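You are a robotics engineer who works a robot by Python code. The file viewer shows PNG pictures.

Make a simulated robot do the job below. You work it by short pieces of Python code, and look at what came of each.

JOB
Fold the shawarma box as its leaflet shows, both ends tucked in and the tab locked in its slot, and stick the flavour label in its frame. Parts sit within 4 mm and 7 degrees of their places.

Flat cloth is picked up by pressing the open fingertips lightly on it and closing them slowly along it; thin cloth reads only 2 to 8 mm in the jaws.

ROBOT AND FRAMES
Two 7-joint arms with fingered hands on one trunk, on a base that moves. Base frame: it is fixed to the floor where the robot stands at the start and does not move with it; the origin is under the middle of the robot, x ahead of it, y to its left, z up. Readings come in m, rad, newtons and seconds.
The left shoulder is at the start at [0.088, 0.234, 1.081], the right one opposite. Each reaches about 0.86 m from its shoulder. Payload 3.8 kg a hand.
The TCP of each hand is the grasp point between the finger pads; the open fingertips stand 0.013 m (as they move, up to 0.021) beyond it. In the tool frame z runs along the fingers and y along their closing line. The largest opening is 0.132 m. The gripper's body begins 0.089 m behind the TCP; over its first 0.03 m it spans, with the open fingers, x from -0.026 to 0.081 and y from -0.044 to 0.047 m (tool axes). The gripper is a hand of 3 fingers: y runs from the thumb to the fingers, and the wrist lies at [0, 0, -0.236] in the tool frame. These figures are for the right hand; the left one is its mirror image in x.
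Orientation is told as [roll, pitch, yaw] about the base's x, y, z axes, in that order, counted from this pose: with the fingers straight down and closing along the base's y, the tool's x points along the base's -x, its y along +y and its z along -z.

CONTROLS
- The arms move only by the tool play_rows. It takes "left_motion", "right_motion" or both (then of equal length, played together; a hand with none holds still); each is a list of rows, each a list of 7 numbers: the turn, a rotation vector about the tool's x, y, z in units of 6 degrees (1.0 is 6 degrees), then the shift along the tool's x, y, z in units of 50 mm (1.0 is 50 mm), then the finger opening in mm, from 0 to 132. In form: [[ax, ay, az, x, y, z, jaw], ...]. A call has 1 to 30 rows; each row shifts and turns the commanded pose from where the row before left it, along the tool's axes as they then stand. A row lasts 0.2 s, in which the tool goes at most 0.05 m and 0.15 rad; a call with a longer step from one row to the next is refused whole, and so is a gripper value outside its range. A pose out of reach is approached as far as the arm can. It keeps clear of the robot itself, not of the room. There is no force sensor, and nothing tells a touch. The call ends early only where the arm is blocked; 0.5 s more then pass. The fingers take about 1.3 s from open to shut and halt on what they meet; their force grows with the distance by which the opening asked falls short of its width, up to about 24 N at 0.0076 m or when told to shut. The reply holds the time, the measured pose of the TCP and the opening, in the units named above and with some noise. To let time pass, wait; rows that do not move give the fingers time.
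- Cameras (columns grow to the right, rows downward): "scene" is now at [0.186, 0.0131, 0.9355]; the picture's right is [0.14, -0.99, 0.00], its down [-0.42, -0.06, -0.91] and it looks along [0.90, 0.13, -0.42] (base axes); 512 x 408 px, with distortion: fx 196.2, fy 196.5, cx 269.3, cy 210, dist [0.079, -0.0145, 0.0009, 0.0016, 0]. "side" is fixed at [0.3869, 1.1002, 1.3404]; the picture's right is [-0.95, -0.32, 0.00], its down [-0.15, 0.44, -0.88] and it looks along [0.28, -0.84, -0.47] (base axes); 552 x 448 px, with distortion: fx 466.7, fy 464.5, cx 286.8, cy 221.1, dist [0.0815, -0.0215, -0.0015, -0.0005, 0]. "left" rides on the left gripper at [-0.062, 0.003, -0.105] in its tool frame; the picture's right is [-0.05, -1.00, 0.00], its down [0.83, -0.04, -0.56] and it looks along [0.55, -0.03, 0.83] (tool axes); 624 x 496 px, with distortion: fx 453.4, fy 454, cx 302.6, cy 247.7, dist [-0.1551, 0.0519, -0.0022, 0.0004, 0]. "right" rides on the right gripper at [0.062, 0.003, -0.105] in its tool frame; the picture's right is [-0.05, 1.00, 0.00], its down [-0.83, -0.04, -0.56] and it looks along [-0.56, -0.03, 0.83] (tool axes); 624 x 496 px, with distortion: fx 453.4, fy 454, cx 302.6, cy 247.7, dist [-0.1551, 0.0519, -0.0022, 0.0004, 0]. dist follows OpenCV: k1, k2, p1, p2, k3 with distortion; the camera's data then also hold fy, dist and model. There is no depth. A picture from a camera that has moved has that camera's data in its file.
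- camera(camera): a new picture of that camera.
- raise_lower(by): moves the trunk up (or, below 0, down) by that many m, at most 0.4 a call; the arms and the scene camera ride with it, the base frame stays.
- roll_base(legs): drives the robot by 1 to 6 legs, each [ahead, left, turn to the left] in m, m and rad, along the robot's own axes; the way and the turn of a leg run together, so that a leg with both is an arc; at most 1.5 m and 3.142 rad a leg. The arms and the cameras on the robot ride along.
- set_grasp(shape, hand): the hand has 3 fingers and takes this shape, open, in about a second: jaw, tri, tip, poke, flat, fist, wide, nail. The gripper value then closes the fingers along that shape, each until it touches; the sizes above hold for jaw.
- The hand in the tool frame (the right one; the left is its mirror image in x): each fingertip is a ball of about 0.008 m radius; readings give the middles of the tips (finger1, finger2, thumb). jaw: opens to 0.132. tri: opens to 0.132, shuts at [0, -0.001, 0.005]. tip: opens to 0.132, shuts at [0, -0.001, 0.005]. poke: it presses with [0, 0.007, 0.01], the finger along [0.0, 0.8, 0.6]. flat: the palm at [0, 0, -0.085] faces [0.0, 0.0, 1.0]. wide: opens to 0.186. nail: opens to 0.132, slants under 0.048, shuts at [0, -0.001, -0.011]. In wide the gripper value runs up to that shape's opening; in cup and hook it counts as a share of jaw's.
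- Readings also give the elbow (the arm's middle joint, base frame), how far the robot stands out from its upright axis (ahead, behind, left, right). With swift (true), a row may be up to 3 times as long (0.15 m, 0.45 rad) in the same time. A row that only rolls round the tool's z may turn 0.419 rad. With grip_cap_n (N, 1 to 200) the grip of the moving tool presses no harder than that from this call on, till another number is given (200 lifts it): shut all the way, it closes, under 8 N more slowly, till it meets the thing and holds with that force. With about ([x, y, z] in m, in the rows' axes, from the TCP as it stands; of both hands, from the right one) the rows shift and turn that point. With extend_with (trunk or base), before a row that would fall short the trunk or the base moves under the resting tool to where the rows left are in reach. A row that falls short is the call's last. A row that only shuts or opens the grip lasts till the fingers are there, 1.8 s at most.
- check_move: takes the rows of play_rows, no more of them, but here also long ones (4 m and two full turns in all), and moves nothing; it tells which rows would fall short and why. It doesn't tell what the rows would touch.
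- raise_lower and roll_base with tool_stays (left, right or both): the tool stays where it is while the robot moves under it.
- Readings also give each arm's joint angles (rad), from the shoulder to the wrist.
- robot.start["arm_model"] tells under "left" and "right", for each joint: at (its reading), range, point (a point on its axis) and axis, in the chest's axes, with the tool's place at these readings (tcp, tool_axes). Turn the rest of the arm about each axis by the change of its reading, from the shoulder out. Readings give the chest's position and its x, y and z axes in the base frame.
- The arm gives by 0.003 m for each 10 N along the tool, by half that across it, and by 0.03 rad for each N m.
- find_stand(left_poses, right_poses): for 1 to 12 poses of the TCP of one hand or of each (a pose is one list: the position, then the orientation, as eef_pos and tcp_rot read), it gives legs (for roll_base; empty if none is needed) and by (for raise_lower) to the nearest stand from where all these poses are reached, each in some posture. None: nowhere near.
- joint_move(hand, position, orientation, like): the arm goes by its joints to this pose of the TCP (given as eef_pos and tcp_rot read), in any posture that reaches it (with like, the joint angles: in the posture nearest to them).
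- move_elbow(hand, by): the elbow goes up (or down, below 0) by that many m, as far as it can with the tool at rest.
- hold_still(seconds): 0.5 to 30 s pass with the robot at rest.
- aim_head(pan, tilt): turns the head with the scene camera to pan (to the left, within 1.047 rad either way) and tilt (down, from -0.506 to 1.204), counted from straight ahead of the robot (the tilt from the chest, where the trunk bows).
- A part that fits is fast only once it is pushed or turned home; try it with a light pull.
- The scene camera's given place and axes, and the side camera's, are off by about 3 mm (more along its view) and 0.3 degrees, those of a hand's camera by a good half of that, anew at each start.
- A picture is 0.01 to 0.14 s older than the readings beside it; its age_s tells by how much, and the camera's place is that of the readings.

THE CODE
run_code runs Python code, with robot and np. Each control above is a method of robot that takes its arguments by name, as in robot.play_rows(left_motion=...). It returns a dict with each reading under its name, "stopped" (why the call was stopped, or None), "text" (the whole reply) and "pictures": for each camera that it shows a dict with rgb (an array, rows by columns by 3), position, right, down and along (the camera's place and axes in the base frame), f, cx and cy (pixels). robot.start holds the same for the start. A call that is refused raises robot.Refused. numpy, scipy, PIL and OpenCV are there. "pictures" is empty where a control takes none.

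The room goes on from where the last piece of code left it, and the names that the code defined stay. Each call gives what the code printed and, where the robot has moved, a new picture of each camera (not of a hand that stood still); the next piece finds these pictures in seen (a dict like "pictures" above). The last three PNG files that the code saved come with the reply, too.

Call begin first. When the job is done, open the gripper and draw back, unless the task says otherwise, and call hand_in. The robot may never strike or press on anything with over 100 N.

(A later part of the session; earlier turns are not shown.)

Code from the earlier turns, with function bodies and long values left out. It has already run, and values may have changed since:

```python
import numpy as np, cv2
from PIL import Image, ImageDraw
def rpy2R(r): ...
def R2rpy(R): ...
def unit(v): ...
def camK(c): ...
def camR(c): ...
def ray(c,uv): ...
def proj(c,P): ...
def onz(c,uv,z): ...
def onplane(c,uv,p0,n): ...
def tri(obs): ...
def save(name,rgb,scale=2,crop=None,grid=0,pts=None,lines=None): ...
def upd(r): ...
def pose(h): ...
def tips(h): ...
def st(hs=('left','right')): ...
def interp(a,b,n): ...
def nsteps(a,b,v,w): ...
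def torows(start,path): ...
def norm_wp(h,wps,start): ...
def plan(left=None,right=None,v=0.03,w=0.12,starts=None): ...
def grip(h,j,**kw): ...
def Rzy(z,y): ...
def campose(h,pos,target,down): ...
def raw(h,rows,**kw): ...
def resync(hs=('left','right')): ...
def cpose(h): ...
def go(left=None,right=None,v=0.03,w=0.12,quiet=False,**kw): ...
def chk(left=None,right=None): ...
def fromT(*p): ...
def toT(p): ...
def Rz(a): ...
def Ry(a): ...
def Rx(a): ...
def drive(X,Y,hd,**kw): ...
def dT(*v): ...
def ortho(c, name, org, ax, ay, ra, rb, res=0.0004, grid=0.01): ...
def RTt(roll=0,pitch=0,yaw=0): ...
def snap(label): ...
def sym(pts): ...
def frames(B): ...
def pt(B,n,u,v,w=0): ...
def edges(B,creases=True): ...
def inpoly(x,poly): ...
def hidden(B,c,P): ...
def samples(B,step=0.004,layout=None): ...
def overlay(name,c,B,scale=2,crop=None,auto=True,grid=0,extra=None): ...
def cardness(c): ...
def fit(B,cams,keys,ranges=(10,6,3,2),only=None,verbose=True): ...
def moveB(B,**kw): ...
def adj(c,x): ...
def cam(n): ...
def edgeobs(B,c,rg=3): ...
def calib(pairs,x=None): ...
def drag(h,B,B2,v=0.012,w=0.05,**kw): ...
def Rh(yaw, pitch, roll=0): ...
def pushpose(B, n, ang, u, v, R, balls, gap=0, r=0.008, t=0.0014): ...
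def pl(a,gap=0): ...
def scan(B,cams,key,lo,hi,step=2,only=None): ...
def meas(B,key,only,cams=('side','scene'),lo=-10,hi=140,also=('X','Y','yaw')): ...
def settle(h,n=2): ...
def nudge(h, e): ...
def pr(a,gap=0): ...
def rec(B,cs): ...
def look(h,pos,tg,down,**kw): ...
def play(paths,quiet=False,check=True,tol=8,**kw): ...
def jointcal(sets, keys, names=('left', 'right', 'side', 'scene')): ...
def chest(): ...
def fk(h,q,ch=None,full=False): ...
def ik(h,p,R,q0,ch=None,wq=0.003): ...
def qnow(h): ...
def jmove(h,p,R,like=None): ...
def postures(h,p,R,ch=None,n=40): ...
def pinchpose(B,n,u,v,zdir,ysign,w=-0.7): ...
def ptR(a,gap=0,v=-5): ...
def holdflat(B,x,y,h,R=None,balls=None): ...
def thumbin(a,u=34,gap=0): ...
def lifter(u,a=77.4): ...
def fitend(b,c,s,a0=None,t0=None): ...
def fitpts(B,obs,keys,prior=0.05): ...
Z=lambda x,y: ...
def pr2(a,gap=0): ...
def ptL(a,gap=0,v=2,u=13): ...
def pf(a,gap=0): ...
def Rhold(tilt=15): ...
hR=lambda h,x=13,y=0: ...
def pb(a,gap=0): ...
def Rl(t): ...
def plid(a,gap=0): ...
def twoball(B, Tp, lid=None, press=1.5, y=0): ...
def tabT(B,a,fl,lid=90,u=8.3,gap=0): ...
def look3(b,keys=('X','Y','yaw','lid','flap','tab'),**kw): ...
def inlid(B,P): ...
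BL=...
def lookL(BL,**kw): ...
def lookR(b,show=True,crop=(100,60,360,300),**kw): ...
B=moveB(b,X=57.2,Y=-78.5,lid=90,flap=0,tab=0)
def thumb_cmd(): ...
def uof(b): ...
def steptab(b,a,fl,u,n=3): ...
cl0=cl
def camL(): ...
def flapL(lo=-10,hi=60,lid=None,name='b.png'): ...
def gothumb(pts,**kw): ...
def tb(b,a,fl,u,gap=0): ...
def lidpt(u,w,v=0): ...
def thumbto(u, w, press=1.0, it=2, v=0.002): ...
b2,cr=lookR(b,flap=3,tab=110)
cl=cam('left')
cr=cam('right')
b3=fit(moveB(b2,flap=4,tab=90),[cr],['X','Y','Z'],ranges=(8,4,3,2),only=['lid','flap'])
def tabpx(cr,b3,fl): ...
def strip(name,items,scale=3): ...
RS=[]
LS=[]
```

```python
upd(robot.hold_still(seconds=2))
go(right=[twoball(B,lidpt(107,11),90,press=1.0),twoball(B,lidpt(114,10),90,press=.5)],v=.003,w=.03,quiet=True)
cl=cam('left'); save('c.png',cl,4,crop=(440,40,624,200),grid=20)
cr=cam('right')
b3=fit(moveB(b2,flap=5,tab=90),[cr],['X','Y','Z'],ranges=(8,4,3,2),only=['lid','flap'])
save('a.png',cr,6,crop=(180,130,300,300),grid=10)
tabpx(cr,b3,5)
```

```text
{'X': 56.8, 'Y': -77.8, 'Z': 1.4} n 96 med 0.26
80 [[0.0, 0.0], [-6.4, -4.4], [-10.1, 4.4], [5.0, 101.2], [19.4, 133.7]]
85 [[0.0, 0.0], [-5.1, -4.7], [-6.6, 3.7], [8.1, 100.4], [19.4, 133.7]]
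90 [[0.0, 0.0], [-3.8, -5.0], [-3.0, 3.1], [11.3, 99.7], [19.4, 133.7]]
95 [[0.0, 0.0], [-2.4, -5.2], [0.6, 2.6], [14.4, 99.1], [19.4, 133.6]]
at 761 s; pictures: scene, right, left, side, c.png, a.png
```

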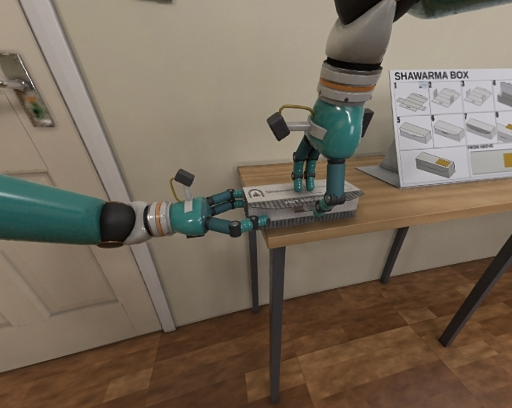

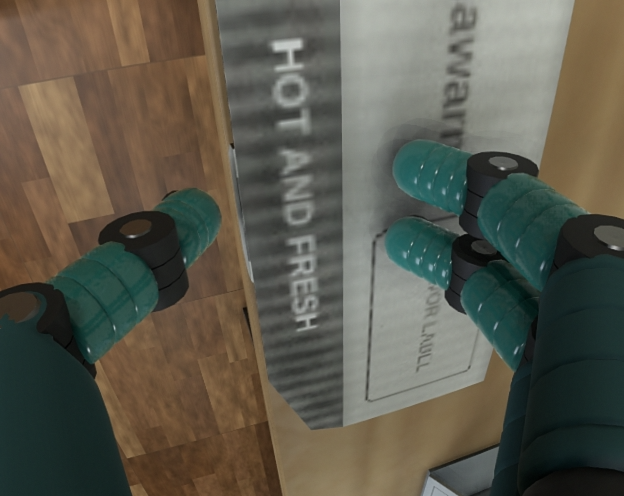

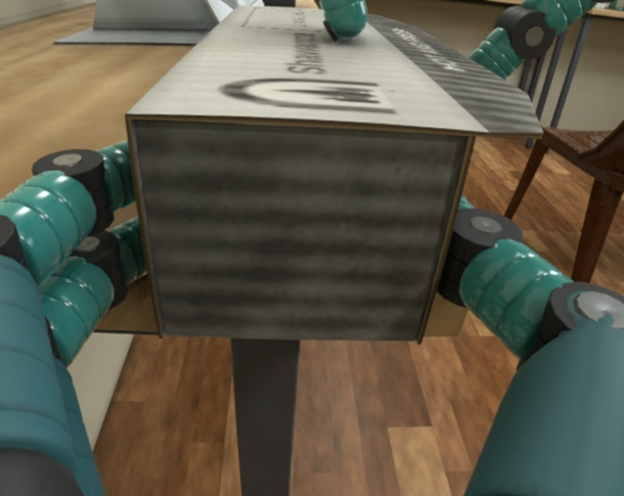

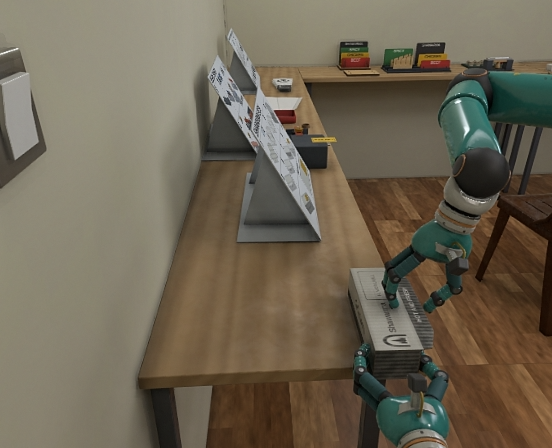

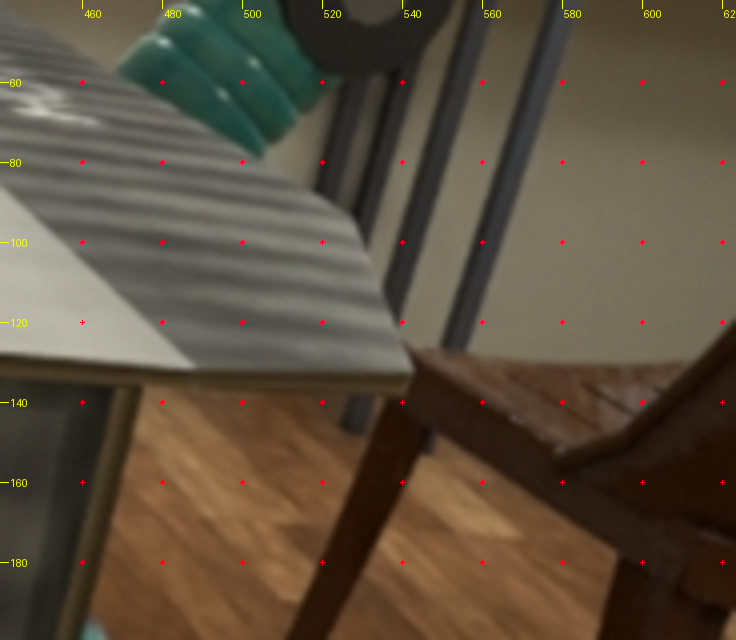

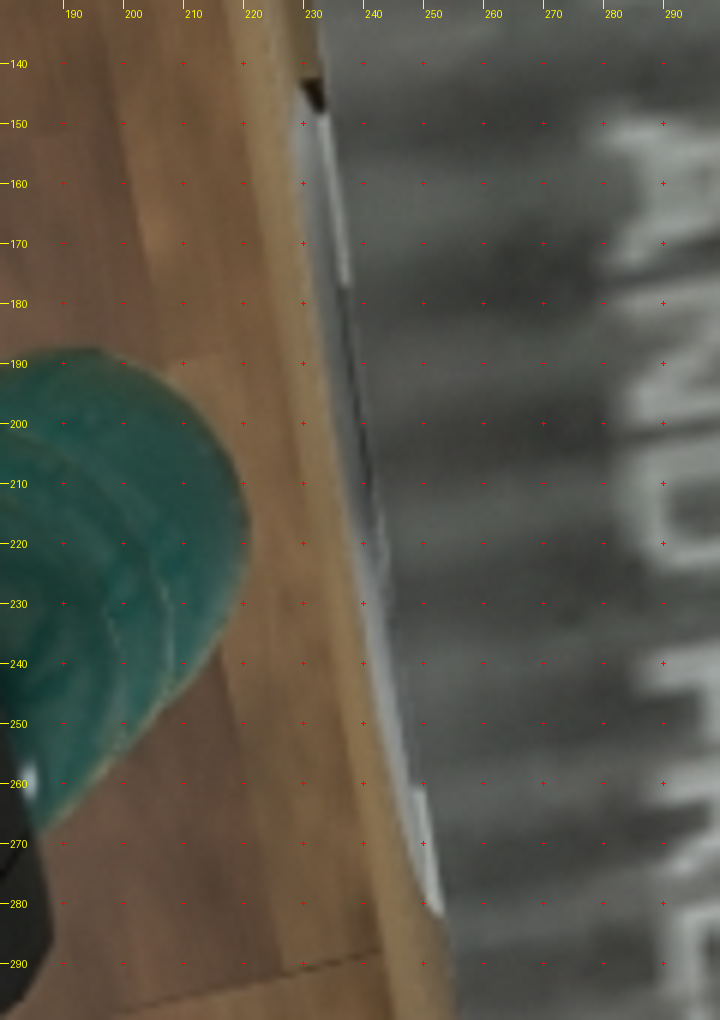

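```python
RS=[];LS=[]
for u in (106,101,99.3):
    go(right=[twoball(B,lidpt(u,12.8),90,press=1.5)],v=.002,w=.03,quiet=True)
    print(u,np.round(inlid(B,tips('right'))[:,[0,2]],1).tolist(),np.round(toT(pose('left')[0])*1000,1))
    RS.append(cam('right'));LS.append(cam('left'))
upd(robot.hold_still(seconds=8))
go(right=[twoball(B,lidpt(107,12),90,press=1.0),twoball(B,lidpt(114,11),90,press=.5)],v=.003,w=.03,quiet=True)
cl=cam('left'); LS.append(cl)
cr=cam('right'); RS.append(cr)
strip('b.png',[(c,(160,130,270,300)) for c in RS],3)
strip('c.png',[(c,(450,20,560,160)) for c in LS],3)
b3=fit(moveB(b2,flap=5,tab=90),[cr],['X','Y','Z'],ranges=(8,4,3,2),only=['lid','flap'])
save('a.png',cr,6,crop=(180,130,300,300),grid=10)
tabpx(cr,b3,4)
```

```text
106 [[44.6, -8.7], [44.6, -8.8], [106.1, 11.8]] [57.   4.5 24.4]
101 [[39.6, -9.6], [39.6, -9.5], [102.4, 10.6]] [57.3  4.5 24.4]
99.3 [[36.8, -9.9], [38.0, -9.2], [100.9, 10.9]] [57.4  4.4 24.4]
{'X': 57.5, 'Y': -79.1, 'Z': 1.0} n 104 med 0.42
80 [[0.0, 0.0], [-7.0, -4.5], [-11.8, 4.0], [3.3, 99.5], [18.9, 131.7]]
85 [[0.0, 0.0], [-5.7, -4.8], [-8.3, 3.2], [6.3, 98.6], [18.9, 131.7]]
90 [[0.0, 0.0], [-4.4, -5.1], [-4.7, 2.5], [9.4, 97.8], [18.9, 131.6]]
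95 [[0.0, 0.0], [-3.1, -5.4], [-1.2, 2.0], [12.6, 97.2], [18.9, 131.6]]
at 774 s; pictures: scene, left, side, b.png, c.png, a.png
```

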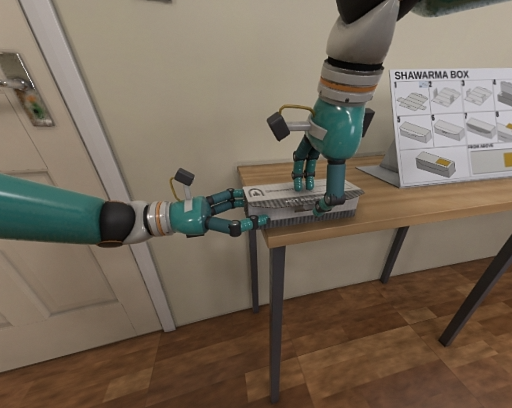

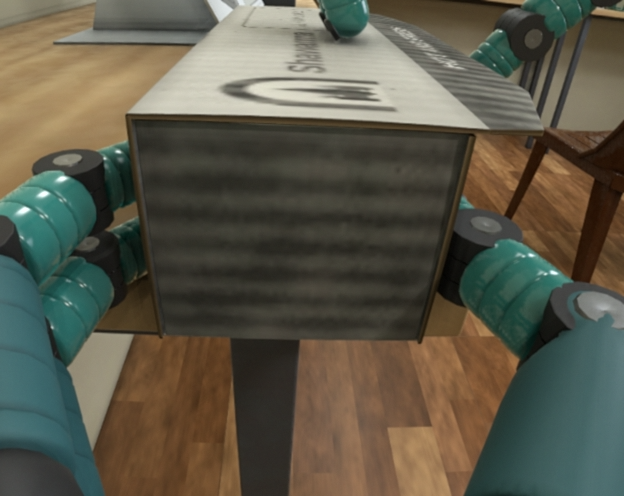

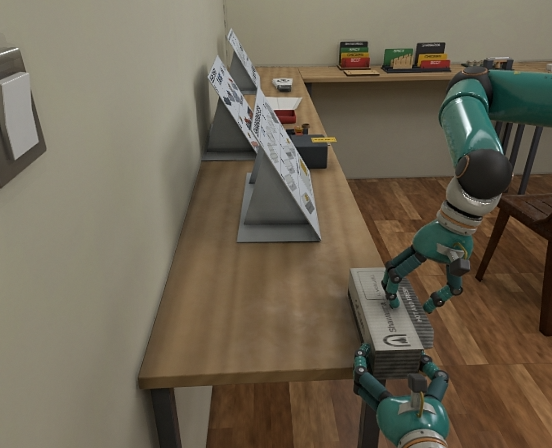

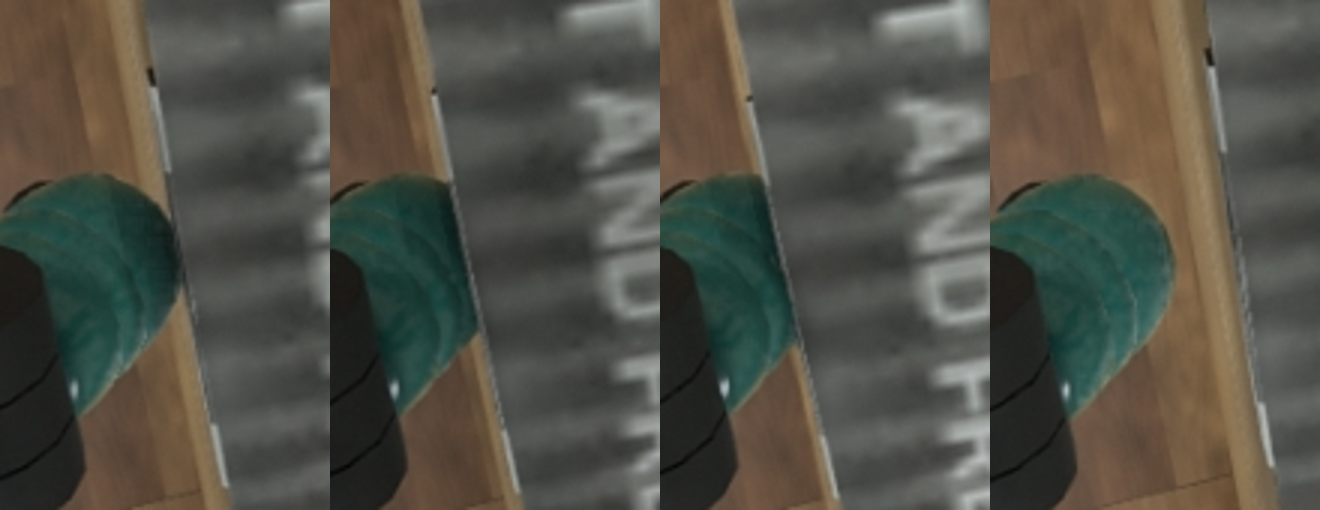

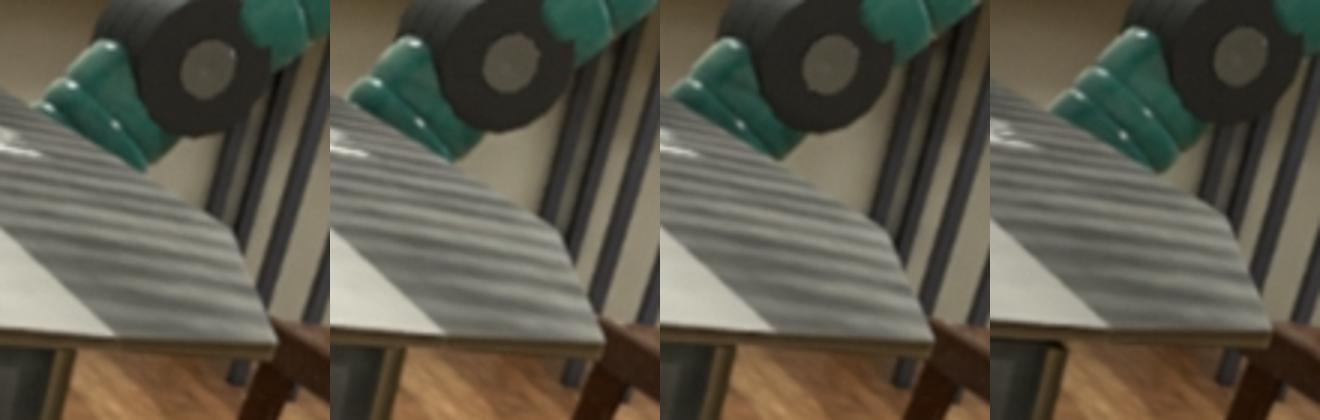

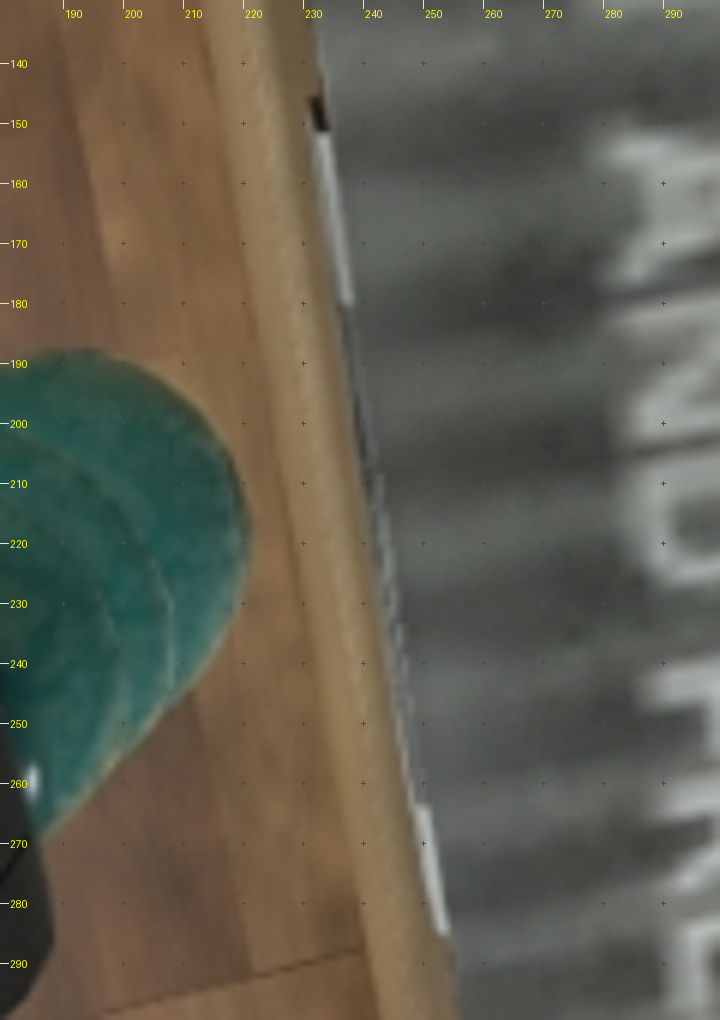

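```python
go(right=[twoball(B,lidpt(122,14),90,press=.5),twoball(B,lidpt(118,27),90,press=.5)],v=.005,w=.05)
print(np.round(inlid(B,tips('right'))[:,[0,2]],1).tolist())
cl=cam('left'); save('c.png',cl,4,crop=(440,40,624,200),grid=20)
cr=cam('right')
b3=fit(moveB(b2,flap=3,tab=96),[cr],['X','Y','Z'],ranges=(8,4,3,2),only=['lid','flap'])
u=proj(cr,pt(b3,'tab',0,0))[0].astype(int); print(u)
save('a.png',cr,6,crop=(u[0]-60,u[1]-90,u[0]+50,u[1]+80),grid=10)
def tabpx(cr,b3,fl,angs=(85,90,95,100,105)):
    for tab in angs:
        bb=moveB(b3,flap=fl,tab=tab); u=proj(cr,np.array([pt(bb,'tab',0,21,-.7),pt(bb,'tab',4,21,-1.4),pt(bb,'tab',11.5,16,-1.4),pt(bb,'tab',11.5,-16,-1.4),pt(bb,'tab',0,-21,-.7)])); print(tab,np.round(u-u[0],1).tolist())
tabpx(cr,b3,3)
```

```text
right at [ -0.9 -79.1  54.3] err(T) [ 0.5 -0.5  0.2] rot [-0.1 -0.2 -0.2] w 0.0481 q [ 1.48  1.17 -1.37  2.38 -2.44  1.42 -1.47]
[[62.1, -8.4], [62.9, -8.7], [117.6, 25.8]]
{'X': 60.3, 'Y': -84.4, 'Z': -0.7} n 114 med 0.57
[299 242]
85 [[0.0, 0.0], [-11.2, -4.2], [-25.0, 4.5], [-15.3, 99.6], [8.9, 130.1]]
90 [[0.0, 0.0], [-10.2, -4.6], [-21.9, 3.4], [-12.6, 98.3], [9.0, 130.0]]
95 [[0.0, 0.0], [-9.0, -5.0], [-18.6, 2.4], [-9.8, 97.1], [9.0, 130.0]]
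100 [[0.0, 0.0], [-7.8, -5.4], [-15.2, 1.6], [-6.8, 96.1], [9.0, 130.0]]
105 [[0.0, 0.0], [-6.6, -5.7], [-11.8, 0.8], [-3.8, 95.3], [9.0, 130.0]]
at 775 s; pictures: scene, right, side, c.png, a.png
```

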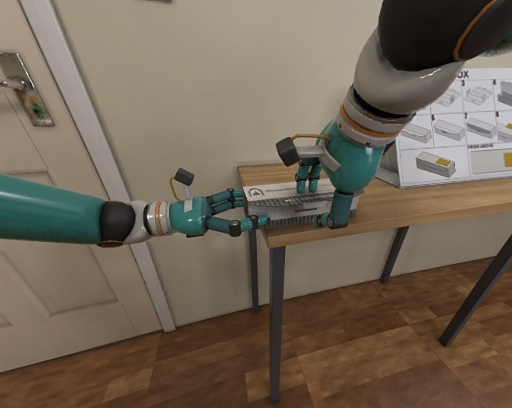

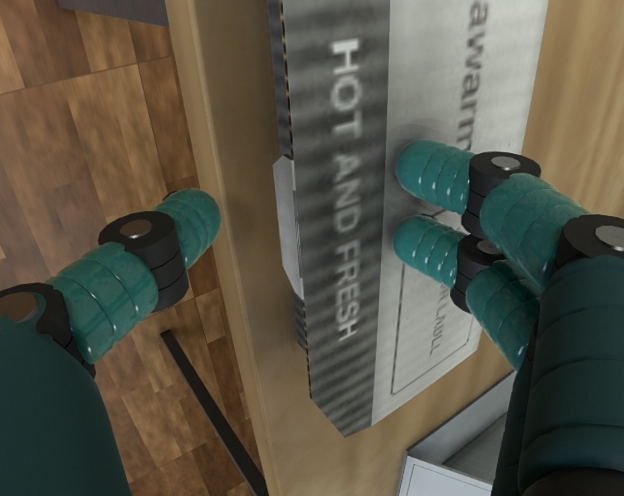

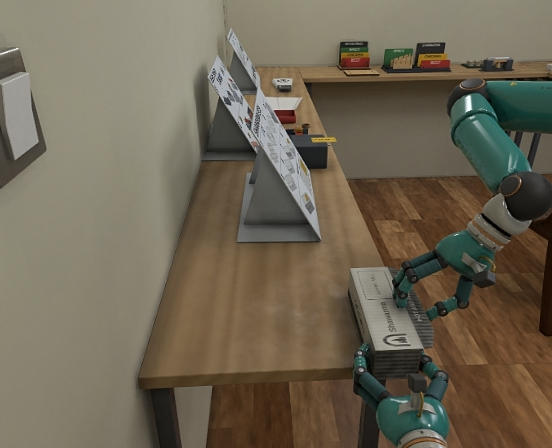

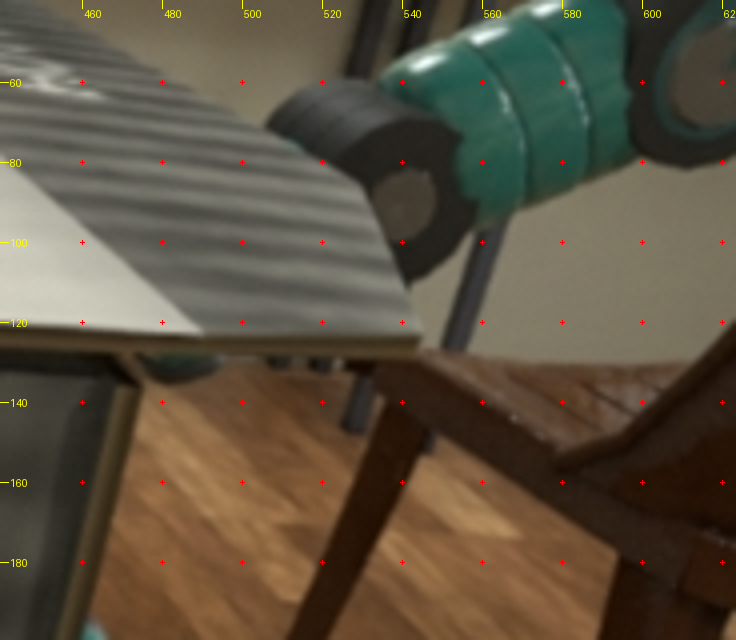

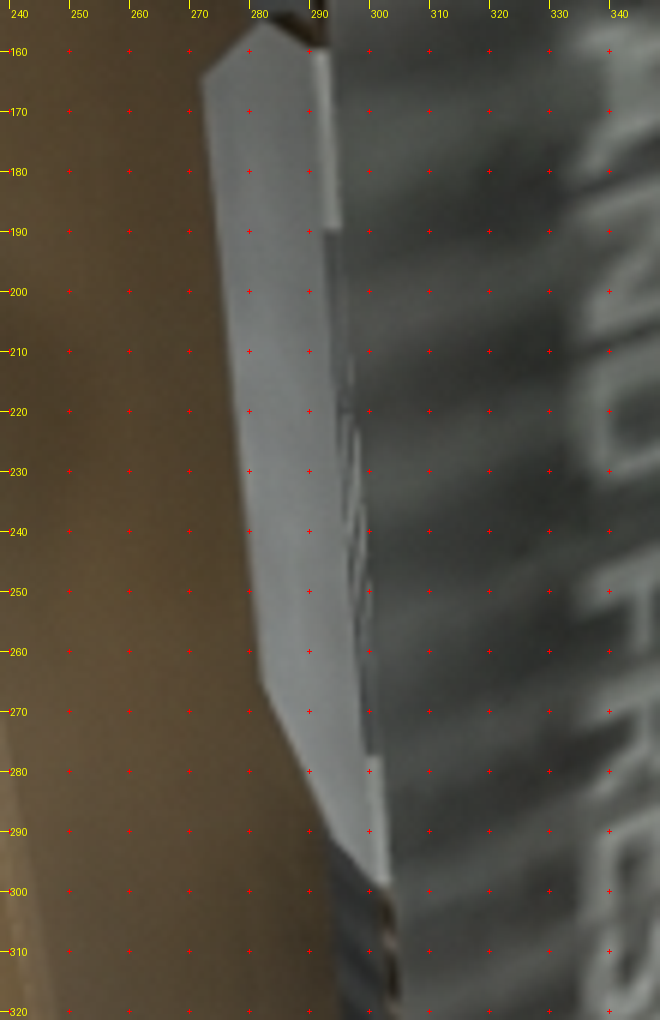

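```python
B['tab']=93
def flappt(a,lid=90,d=23,gap=0): return pt(moveB(B,lid=lid,flap=a),'flap',d,0,-(8.7+gap))
go(right=[twoball(B,lidpt(122,5),90,press=.5),twoball(B,lidpt(116,-13),90,press=.5),twoball(B,lidpt(96,-13),90,press=.5)],v=.008,w=.06)
go(right=[twoball(B,flappt(a),90,press=.5) for a in (5,15,25,35,45)],v=.004,w=.05)
print(np.round(inlid(B,tips('right'))[:,[0,2]],1).tolist())
print(BL)
c=camL(); bl=fit(moveB(BL,lid=90,flap=45,tab=93),[c],['lid','flap'],ranges=(12,8,4,2),only=['lid','flap'])
overlay('a.png',c,bl,auto=False,scale=4,crop=(380,20,624,250),grid=20)
```

```text
right at [ 27.3 -78.4  74.8] err(T) [-1.6  0.4  0.4] rot [ 0.1 -0.6 -0.1] w 0.0485 q [ 1.65  1.04 -1.29  1.75 -1.54  1.5  -2.06]
  right at [ 28.5 -78.6  64.6] err(T) [-1.   0.1  1.6] rot [ 0.1  0.  -0.1] w 0.0485 q [ 1.59  1.14 -1.31  2.08 -1.94  1.35 -1.78]
[[30.8, -10.5], [30.9, -10.0], [93.2, 7.4]]
{'X': 52.436403914767574, 'Y': -77.97138054906807, 'Z': 0.9044364963776517, 'yaw': 0.3224006126781928, 'endL': 91.46879977713895, 'endR': 86.1644754914165, 'front': 90.9017933662722, 'tonL': 85.5, 'tonR': 86, 'pitch': -0.22119816008049473, 'roll': 0.457896115431862, 'back': 90.38475539267438, 'lid': 90.00499349158737, 'flap': -1.8597908720450715, 'tab': 2.7715152684162265}
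{'lid': 89.2, 'flap': 49.4} n 179 med 0.43
at 781 s; pictures: scene, right, left, side, a.png
```

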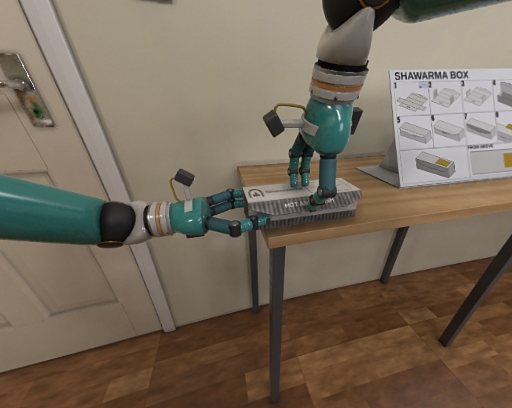

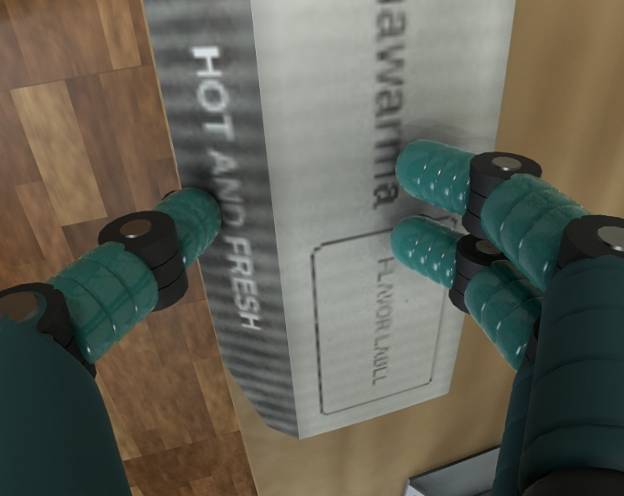

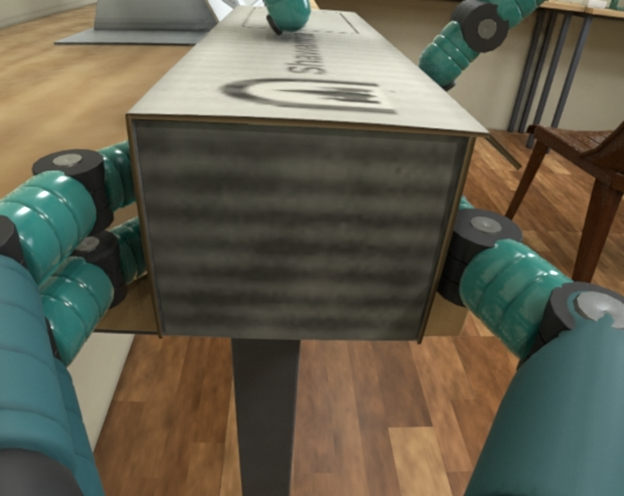

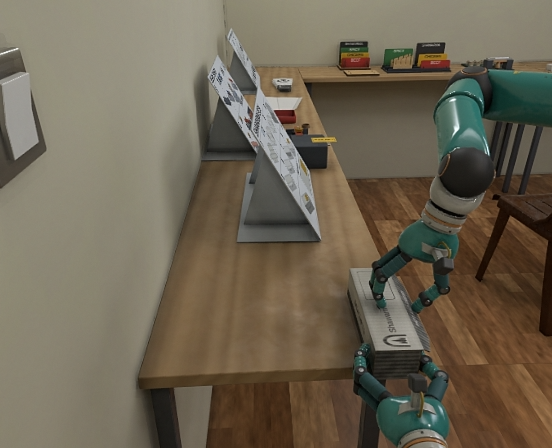

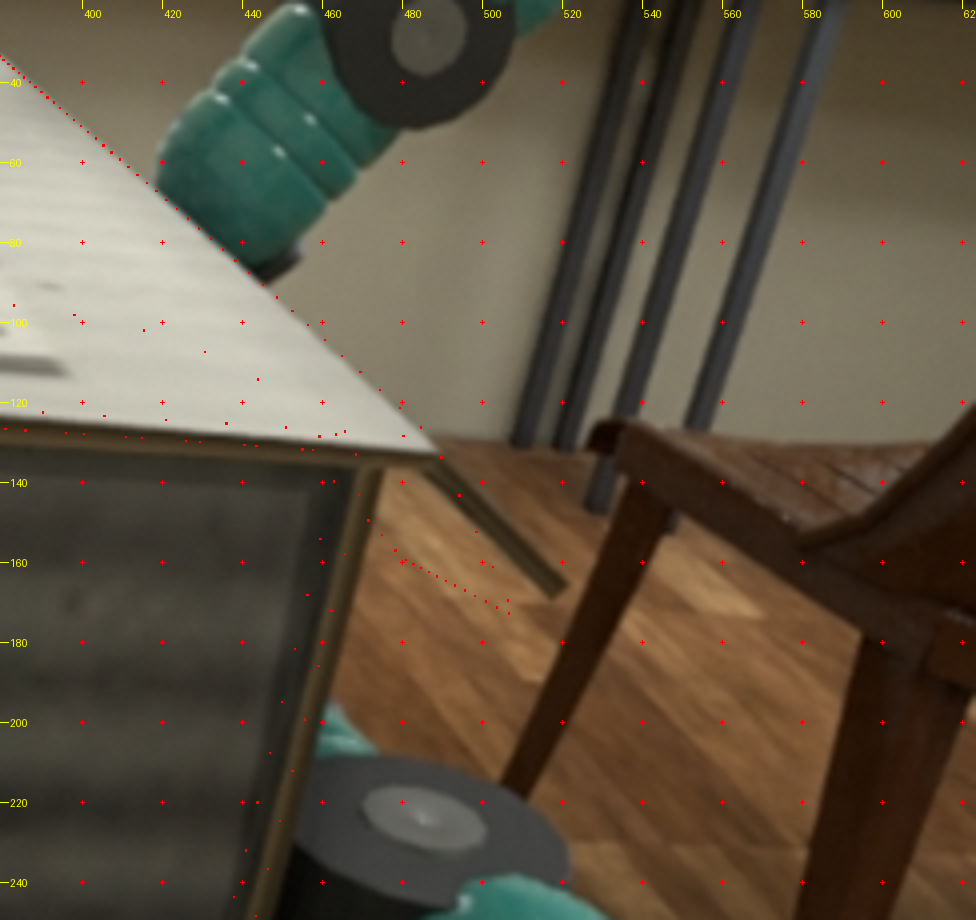

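```python
for a in (0,5,35,40,45,50,55,60,65,70,75,80,85,90):
    bb=moveB(BL,lid=90,flap=a); u=proj(cl0,np.array([pt(bb,'flap',0,107,0),pt(bb,'flap',14.5,103,0),pt(bb,'flap',28.8,68,0)])); print(a,np.round(u[1:]-u[0],1).tolist(),np.round(u[0],1))
print(np.round(proj(cl0,pt(moveB(BL,lid=88),'flap',0,107,0))-proj(cl0,pt(moveB(BL,lid=90),'flap',0,107,0)),1))
go(right=[twoball(B,flappt(a),90,press=.5) for a in (52,58,64)],v=.003,w=.04)
print(np.round(inlid(B,tips('right'))[:,[0,2]],1).tolist())
c=camL(); save('a.png',c,6,crop=(400,40,560,220),grid=10)
```

```text
0 [[56.4, -0.9], [44.1, -39.7]] [486.3 133.8]
5 [[54.3, 4.7], [41.2, -31.0]] [486.3 133.8]
35 [[33.6, 34.2], [11.5, 13.7]] [486.3 133.8]
40 [[29.1, 38.2], [5.0, 19.6]] [486.3 133.8]
45 [[24.3, 41.7], [-1.9, 24.9]] [486.3 133.8]
50 [[19.3, 45.0], [-9.1, 29.7]] [486.3 133.8]
55 [[14.2, 47.8], [-16.6, 34.0]] [486.3 133.8]
60 [[8.9, 50.3], [-24.3, 37.6]] [486.3 133.8]
65 [[3.5, 52.4], [-32.1, 40.6]] [486.3 133.8]
70 [[-1.9, 54.0], [-40.1, 43.0]] [486.3 133.8]
75 [[-7.4, 55.2], [-48.2, 44.8]] [486.3 133.8]
80 [[-12.9, 56.0], [-56.3, 46.0]] [486.3 133.8]
85 [[-18.4, 56.3], [-64.4, 46.5]] [486.3 133.8]
90 [[-23.8, 56.2], [-72.5, 46.3]] [486.3 133.8]
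[[  3.  -11.9]]
  right at [ 31.5 -78.7  62.9] err(T) [-0.8  0.   3.4] rot [0.3 0.  0.1] w 0.0481 q [ 1.56  1.15 -1.33  2.15 -2.1   1.33 -1.69]
[[28.6, -12.3], [28.5, -11.8], [89.3, 13.9]]
at 783 s; pictures: scene, right, left, side, a.png
```

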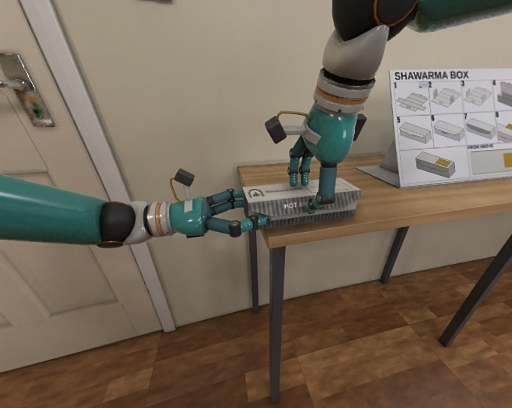

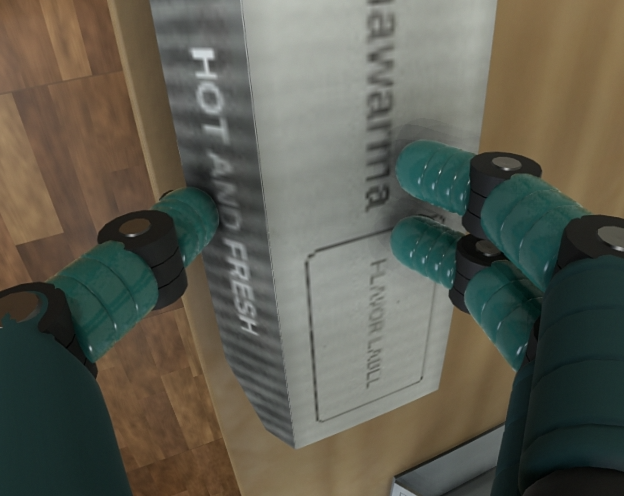

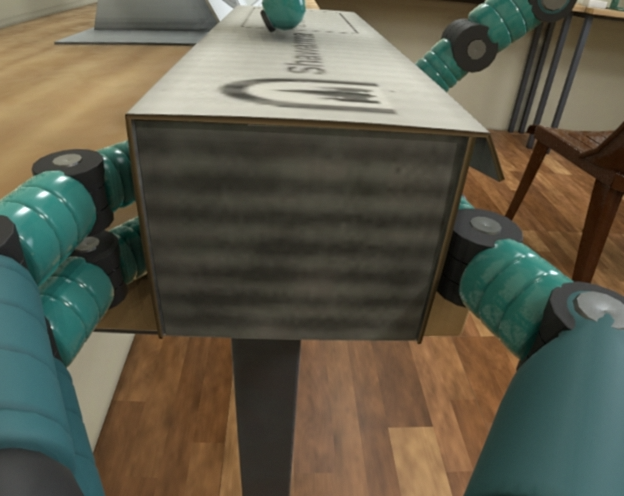

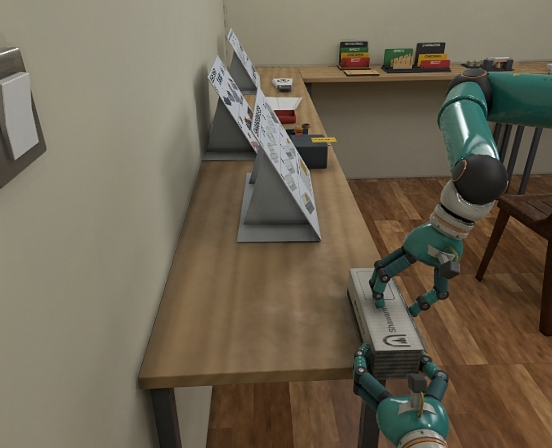

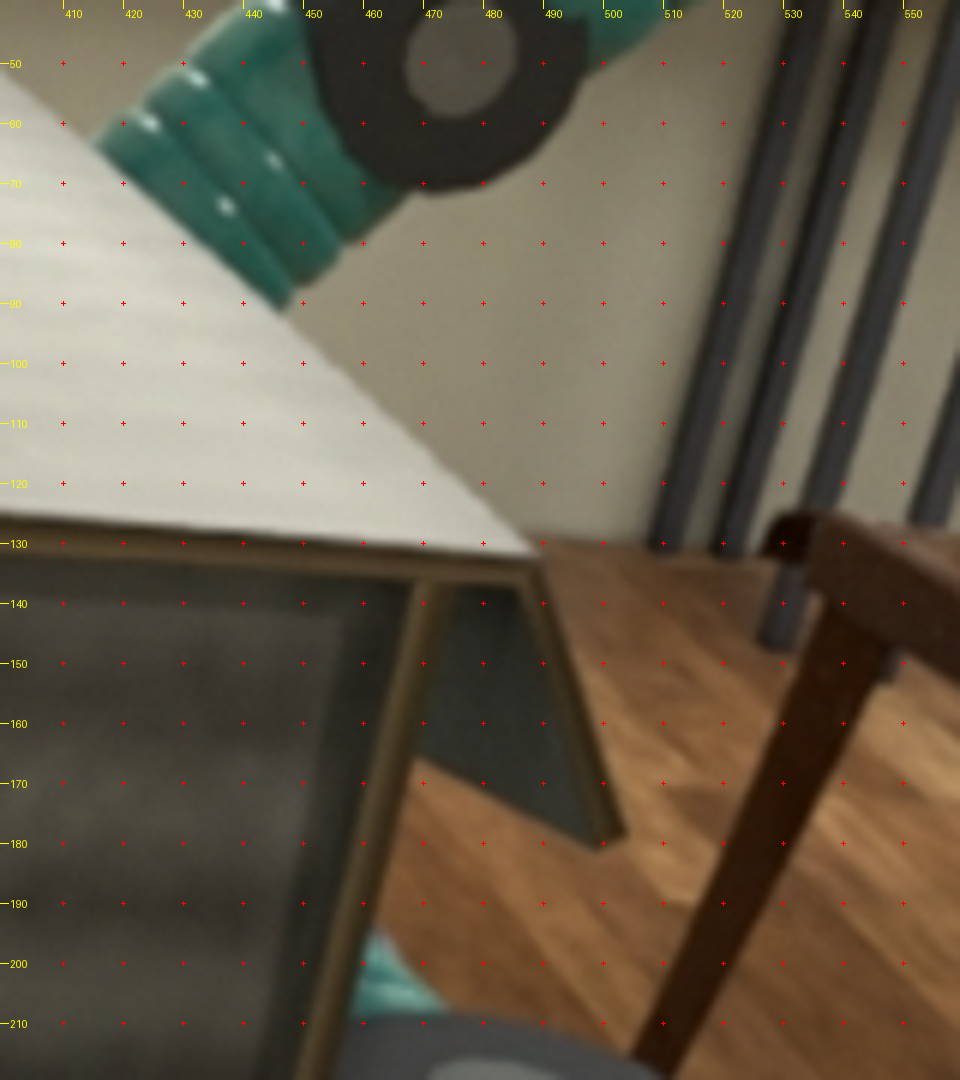

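```python
def thumbrel(du,dw,press=.5,v=.002):
    c=inlid(B,thumb_cmd())[0]
    go(right=[twoball(B,lidpt(c[0]+du,c[2]+dw),90,press=press)],v=v,w=.03,quiet=True)
    print('  cmd',np.round([c[0]+du,c[2]+dw],1),'tips',np.round(inlid(B,tips('right'))[:,[0,2]],1).tolist())
def lookL(name='a.png'):
    c=camL(); save(name,c,6,crop=(410,90,530,220),grid=10); return c
thumbrel(-2.8,1.2)
c=lookL()
```

```text
cmd [85.1 18.1] tips [[27.5, -11.1], [27.4, -10.7], [87.5, 15.0]]
at 783 s; pictures: scene, left, side, a.png
```

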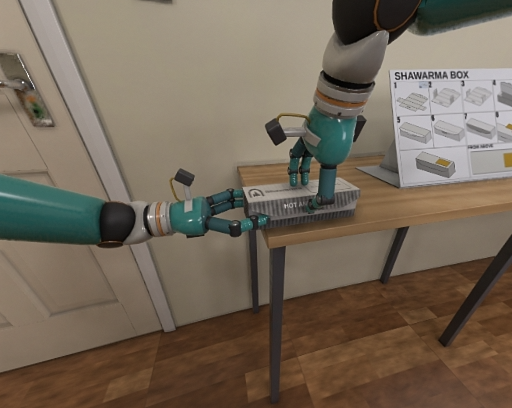

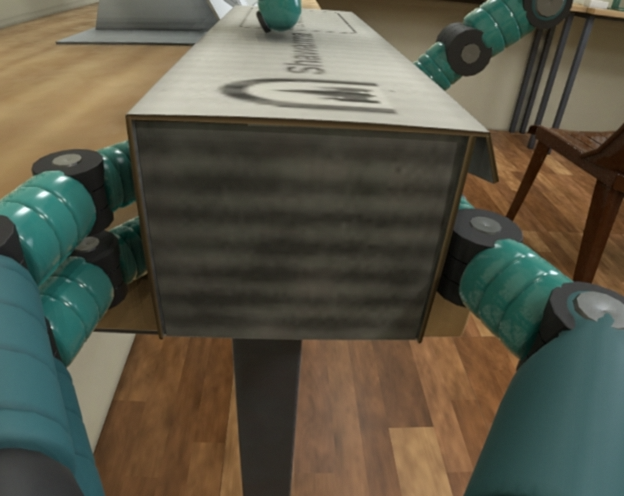

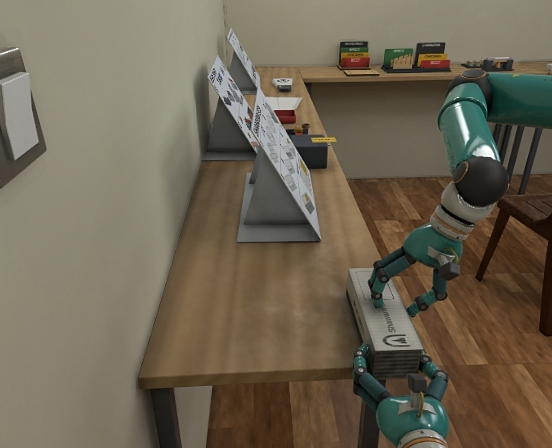

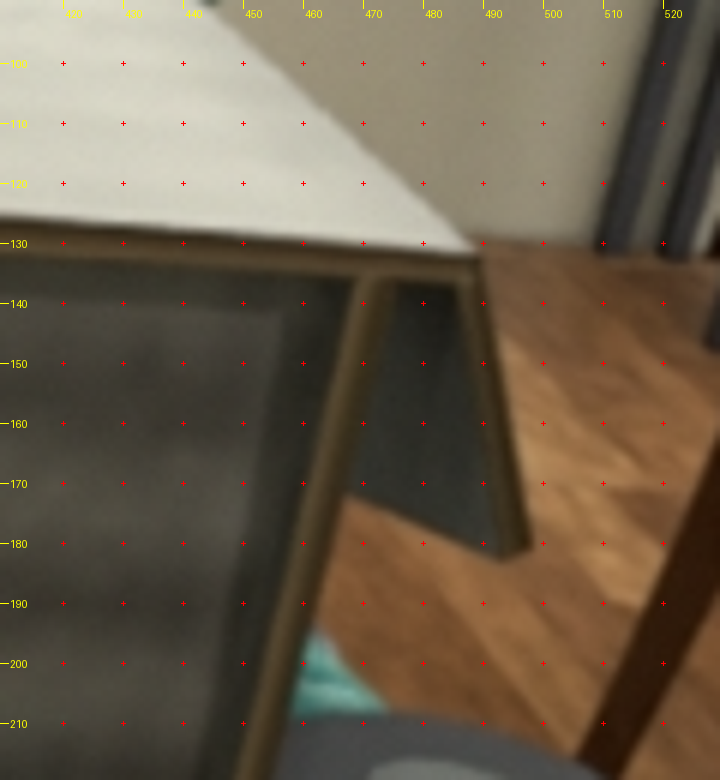

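```python
thumbrel(-3.0,-0.8,press=0)
c=lookL()
```

```text
cmd [82.1 17.3] tips [[24.2, -10.4], [24.1, -10.1], [84.3, 14.9]]
at 784 s; pictures: scene, left, side, a.png
```

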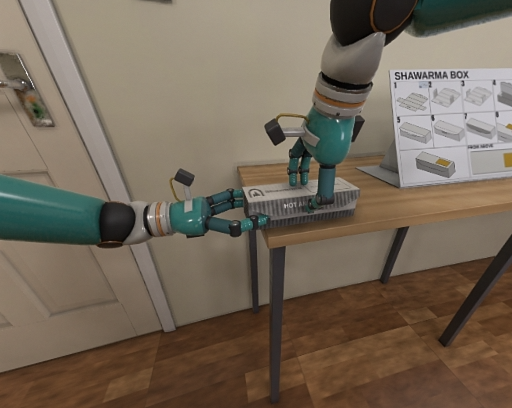

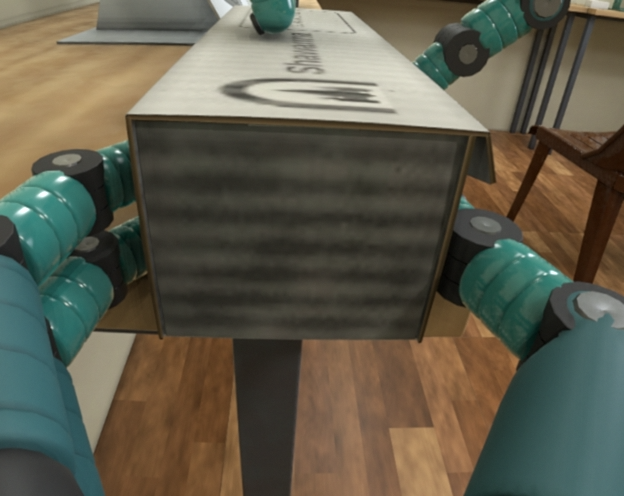

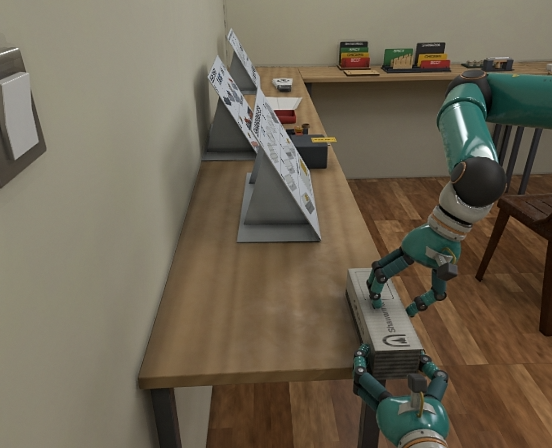

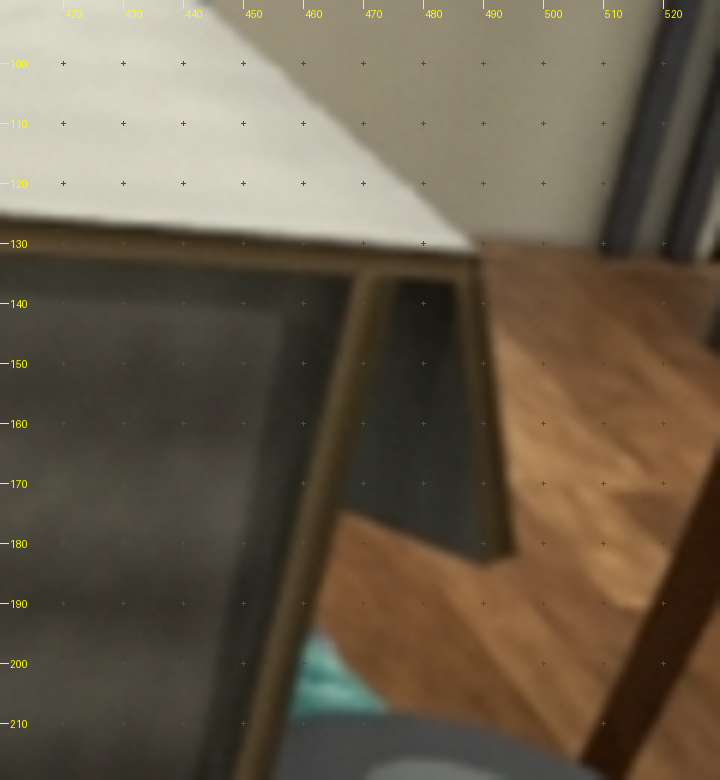

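```python
thumbrel(-2.0,-1.5,press=-.5)
c=camL(); save('a.png',c,5,crop=(400,20,530,220),grid=10)
```

```text
cmd [80.1 15.8] tips [[21.3, -9.4], [21.2, -9.0], [81.1, 15.8]]
at 785 s; pictures: scene, side, a.png
```

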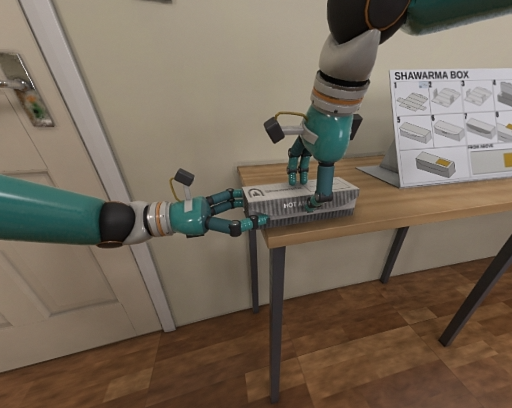

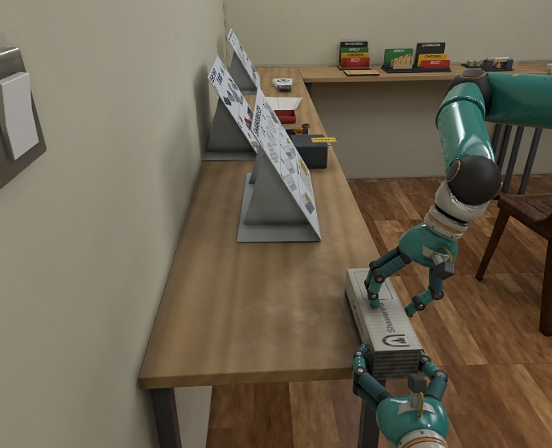

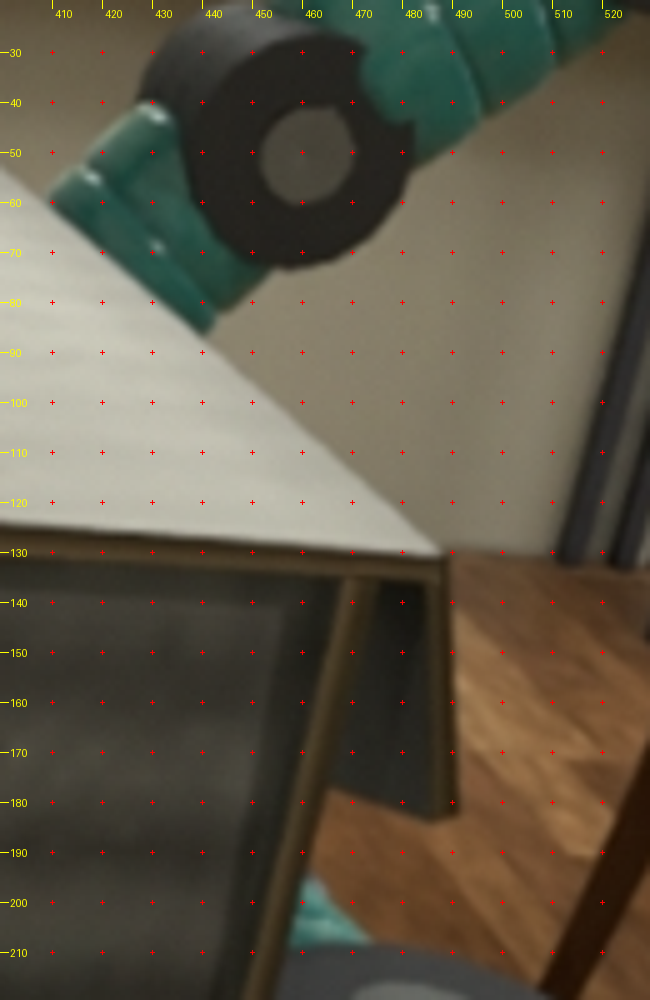

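```python
thumbrel(6,-2,press=1.0,v=.003)
thumbrel(14,-8,press=1.0,v=.004)
c=camL(); save('a.png',c,5,crop=(400,20,560,220),grid=10)
cr=cam('right'); cs=cam('side'); sc=cam('scene')
B1=fit(moveB(B,flap=45,yaw=1.5,X=59),[cr,cs,sc],['X','Y','yaw','flap'],ranges=(10,6,4,2))
overlay('b.png',cr,B1,auto=False,scale=1.6); overlay('c.png',cs,B1)
```

```text
cmd [86.1 13.8] tips [[24.4, -8.0], [24.4, -7.5], [84.9, 13.7]]
  cmd [100.1   5.8] tips [[36.6, -10.1], [36.7, -9.8], [99.4, 3.8]]
{'X': 57.0, 'Y': -81.1, 'yaw': 0.4, 'flap': 64.4} n 820 med 0.26
at 787 s; pictures: scene, right, left, side, a.png, b.png, c.png
```

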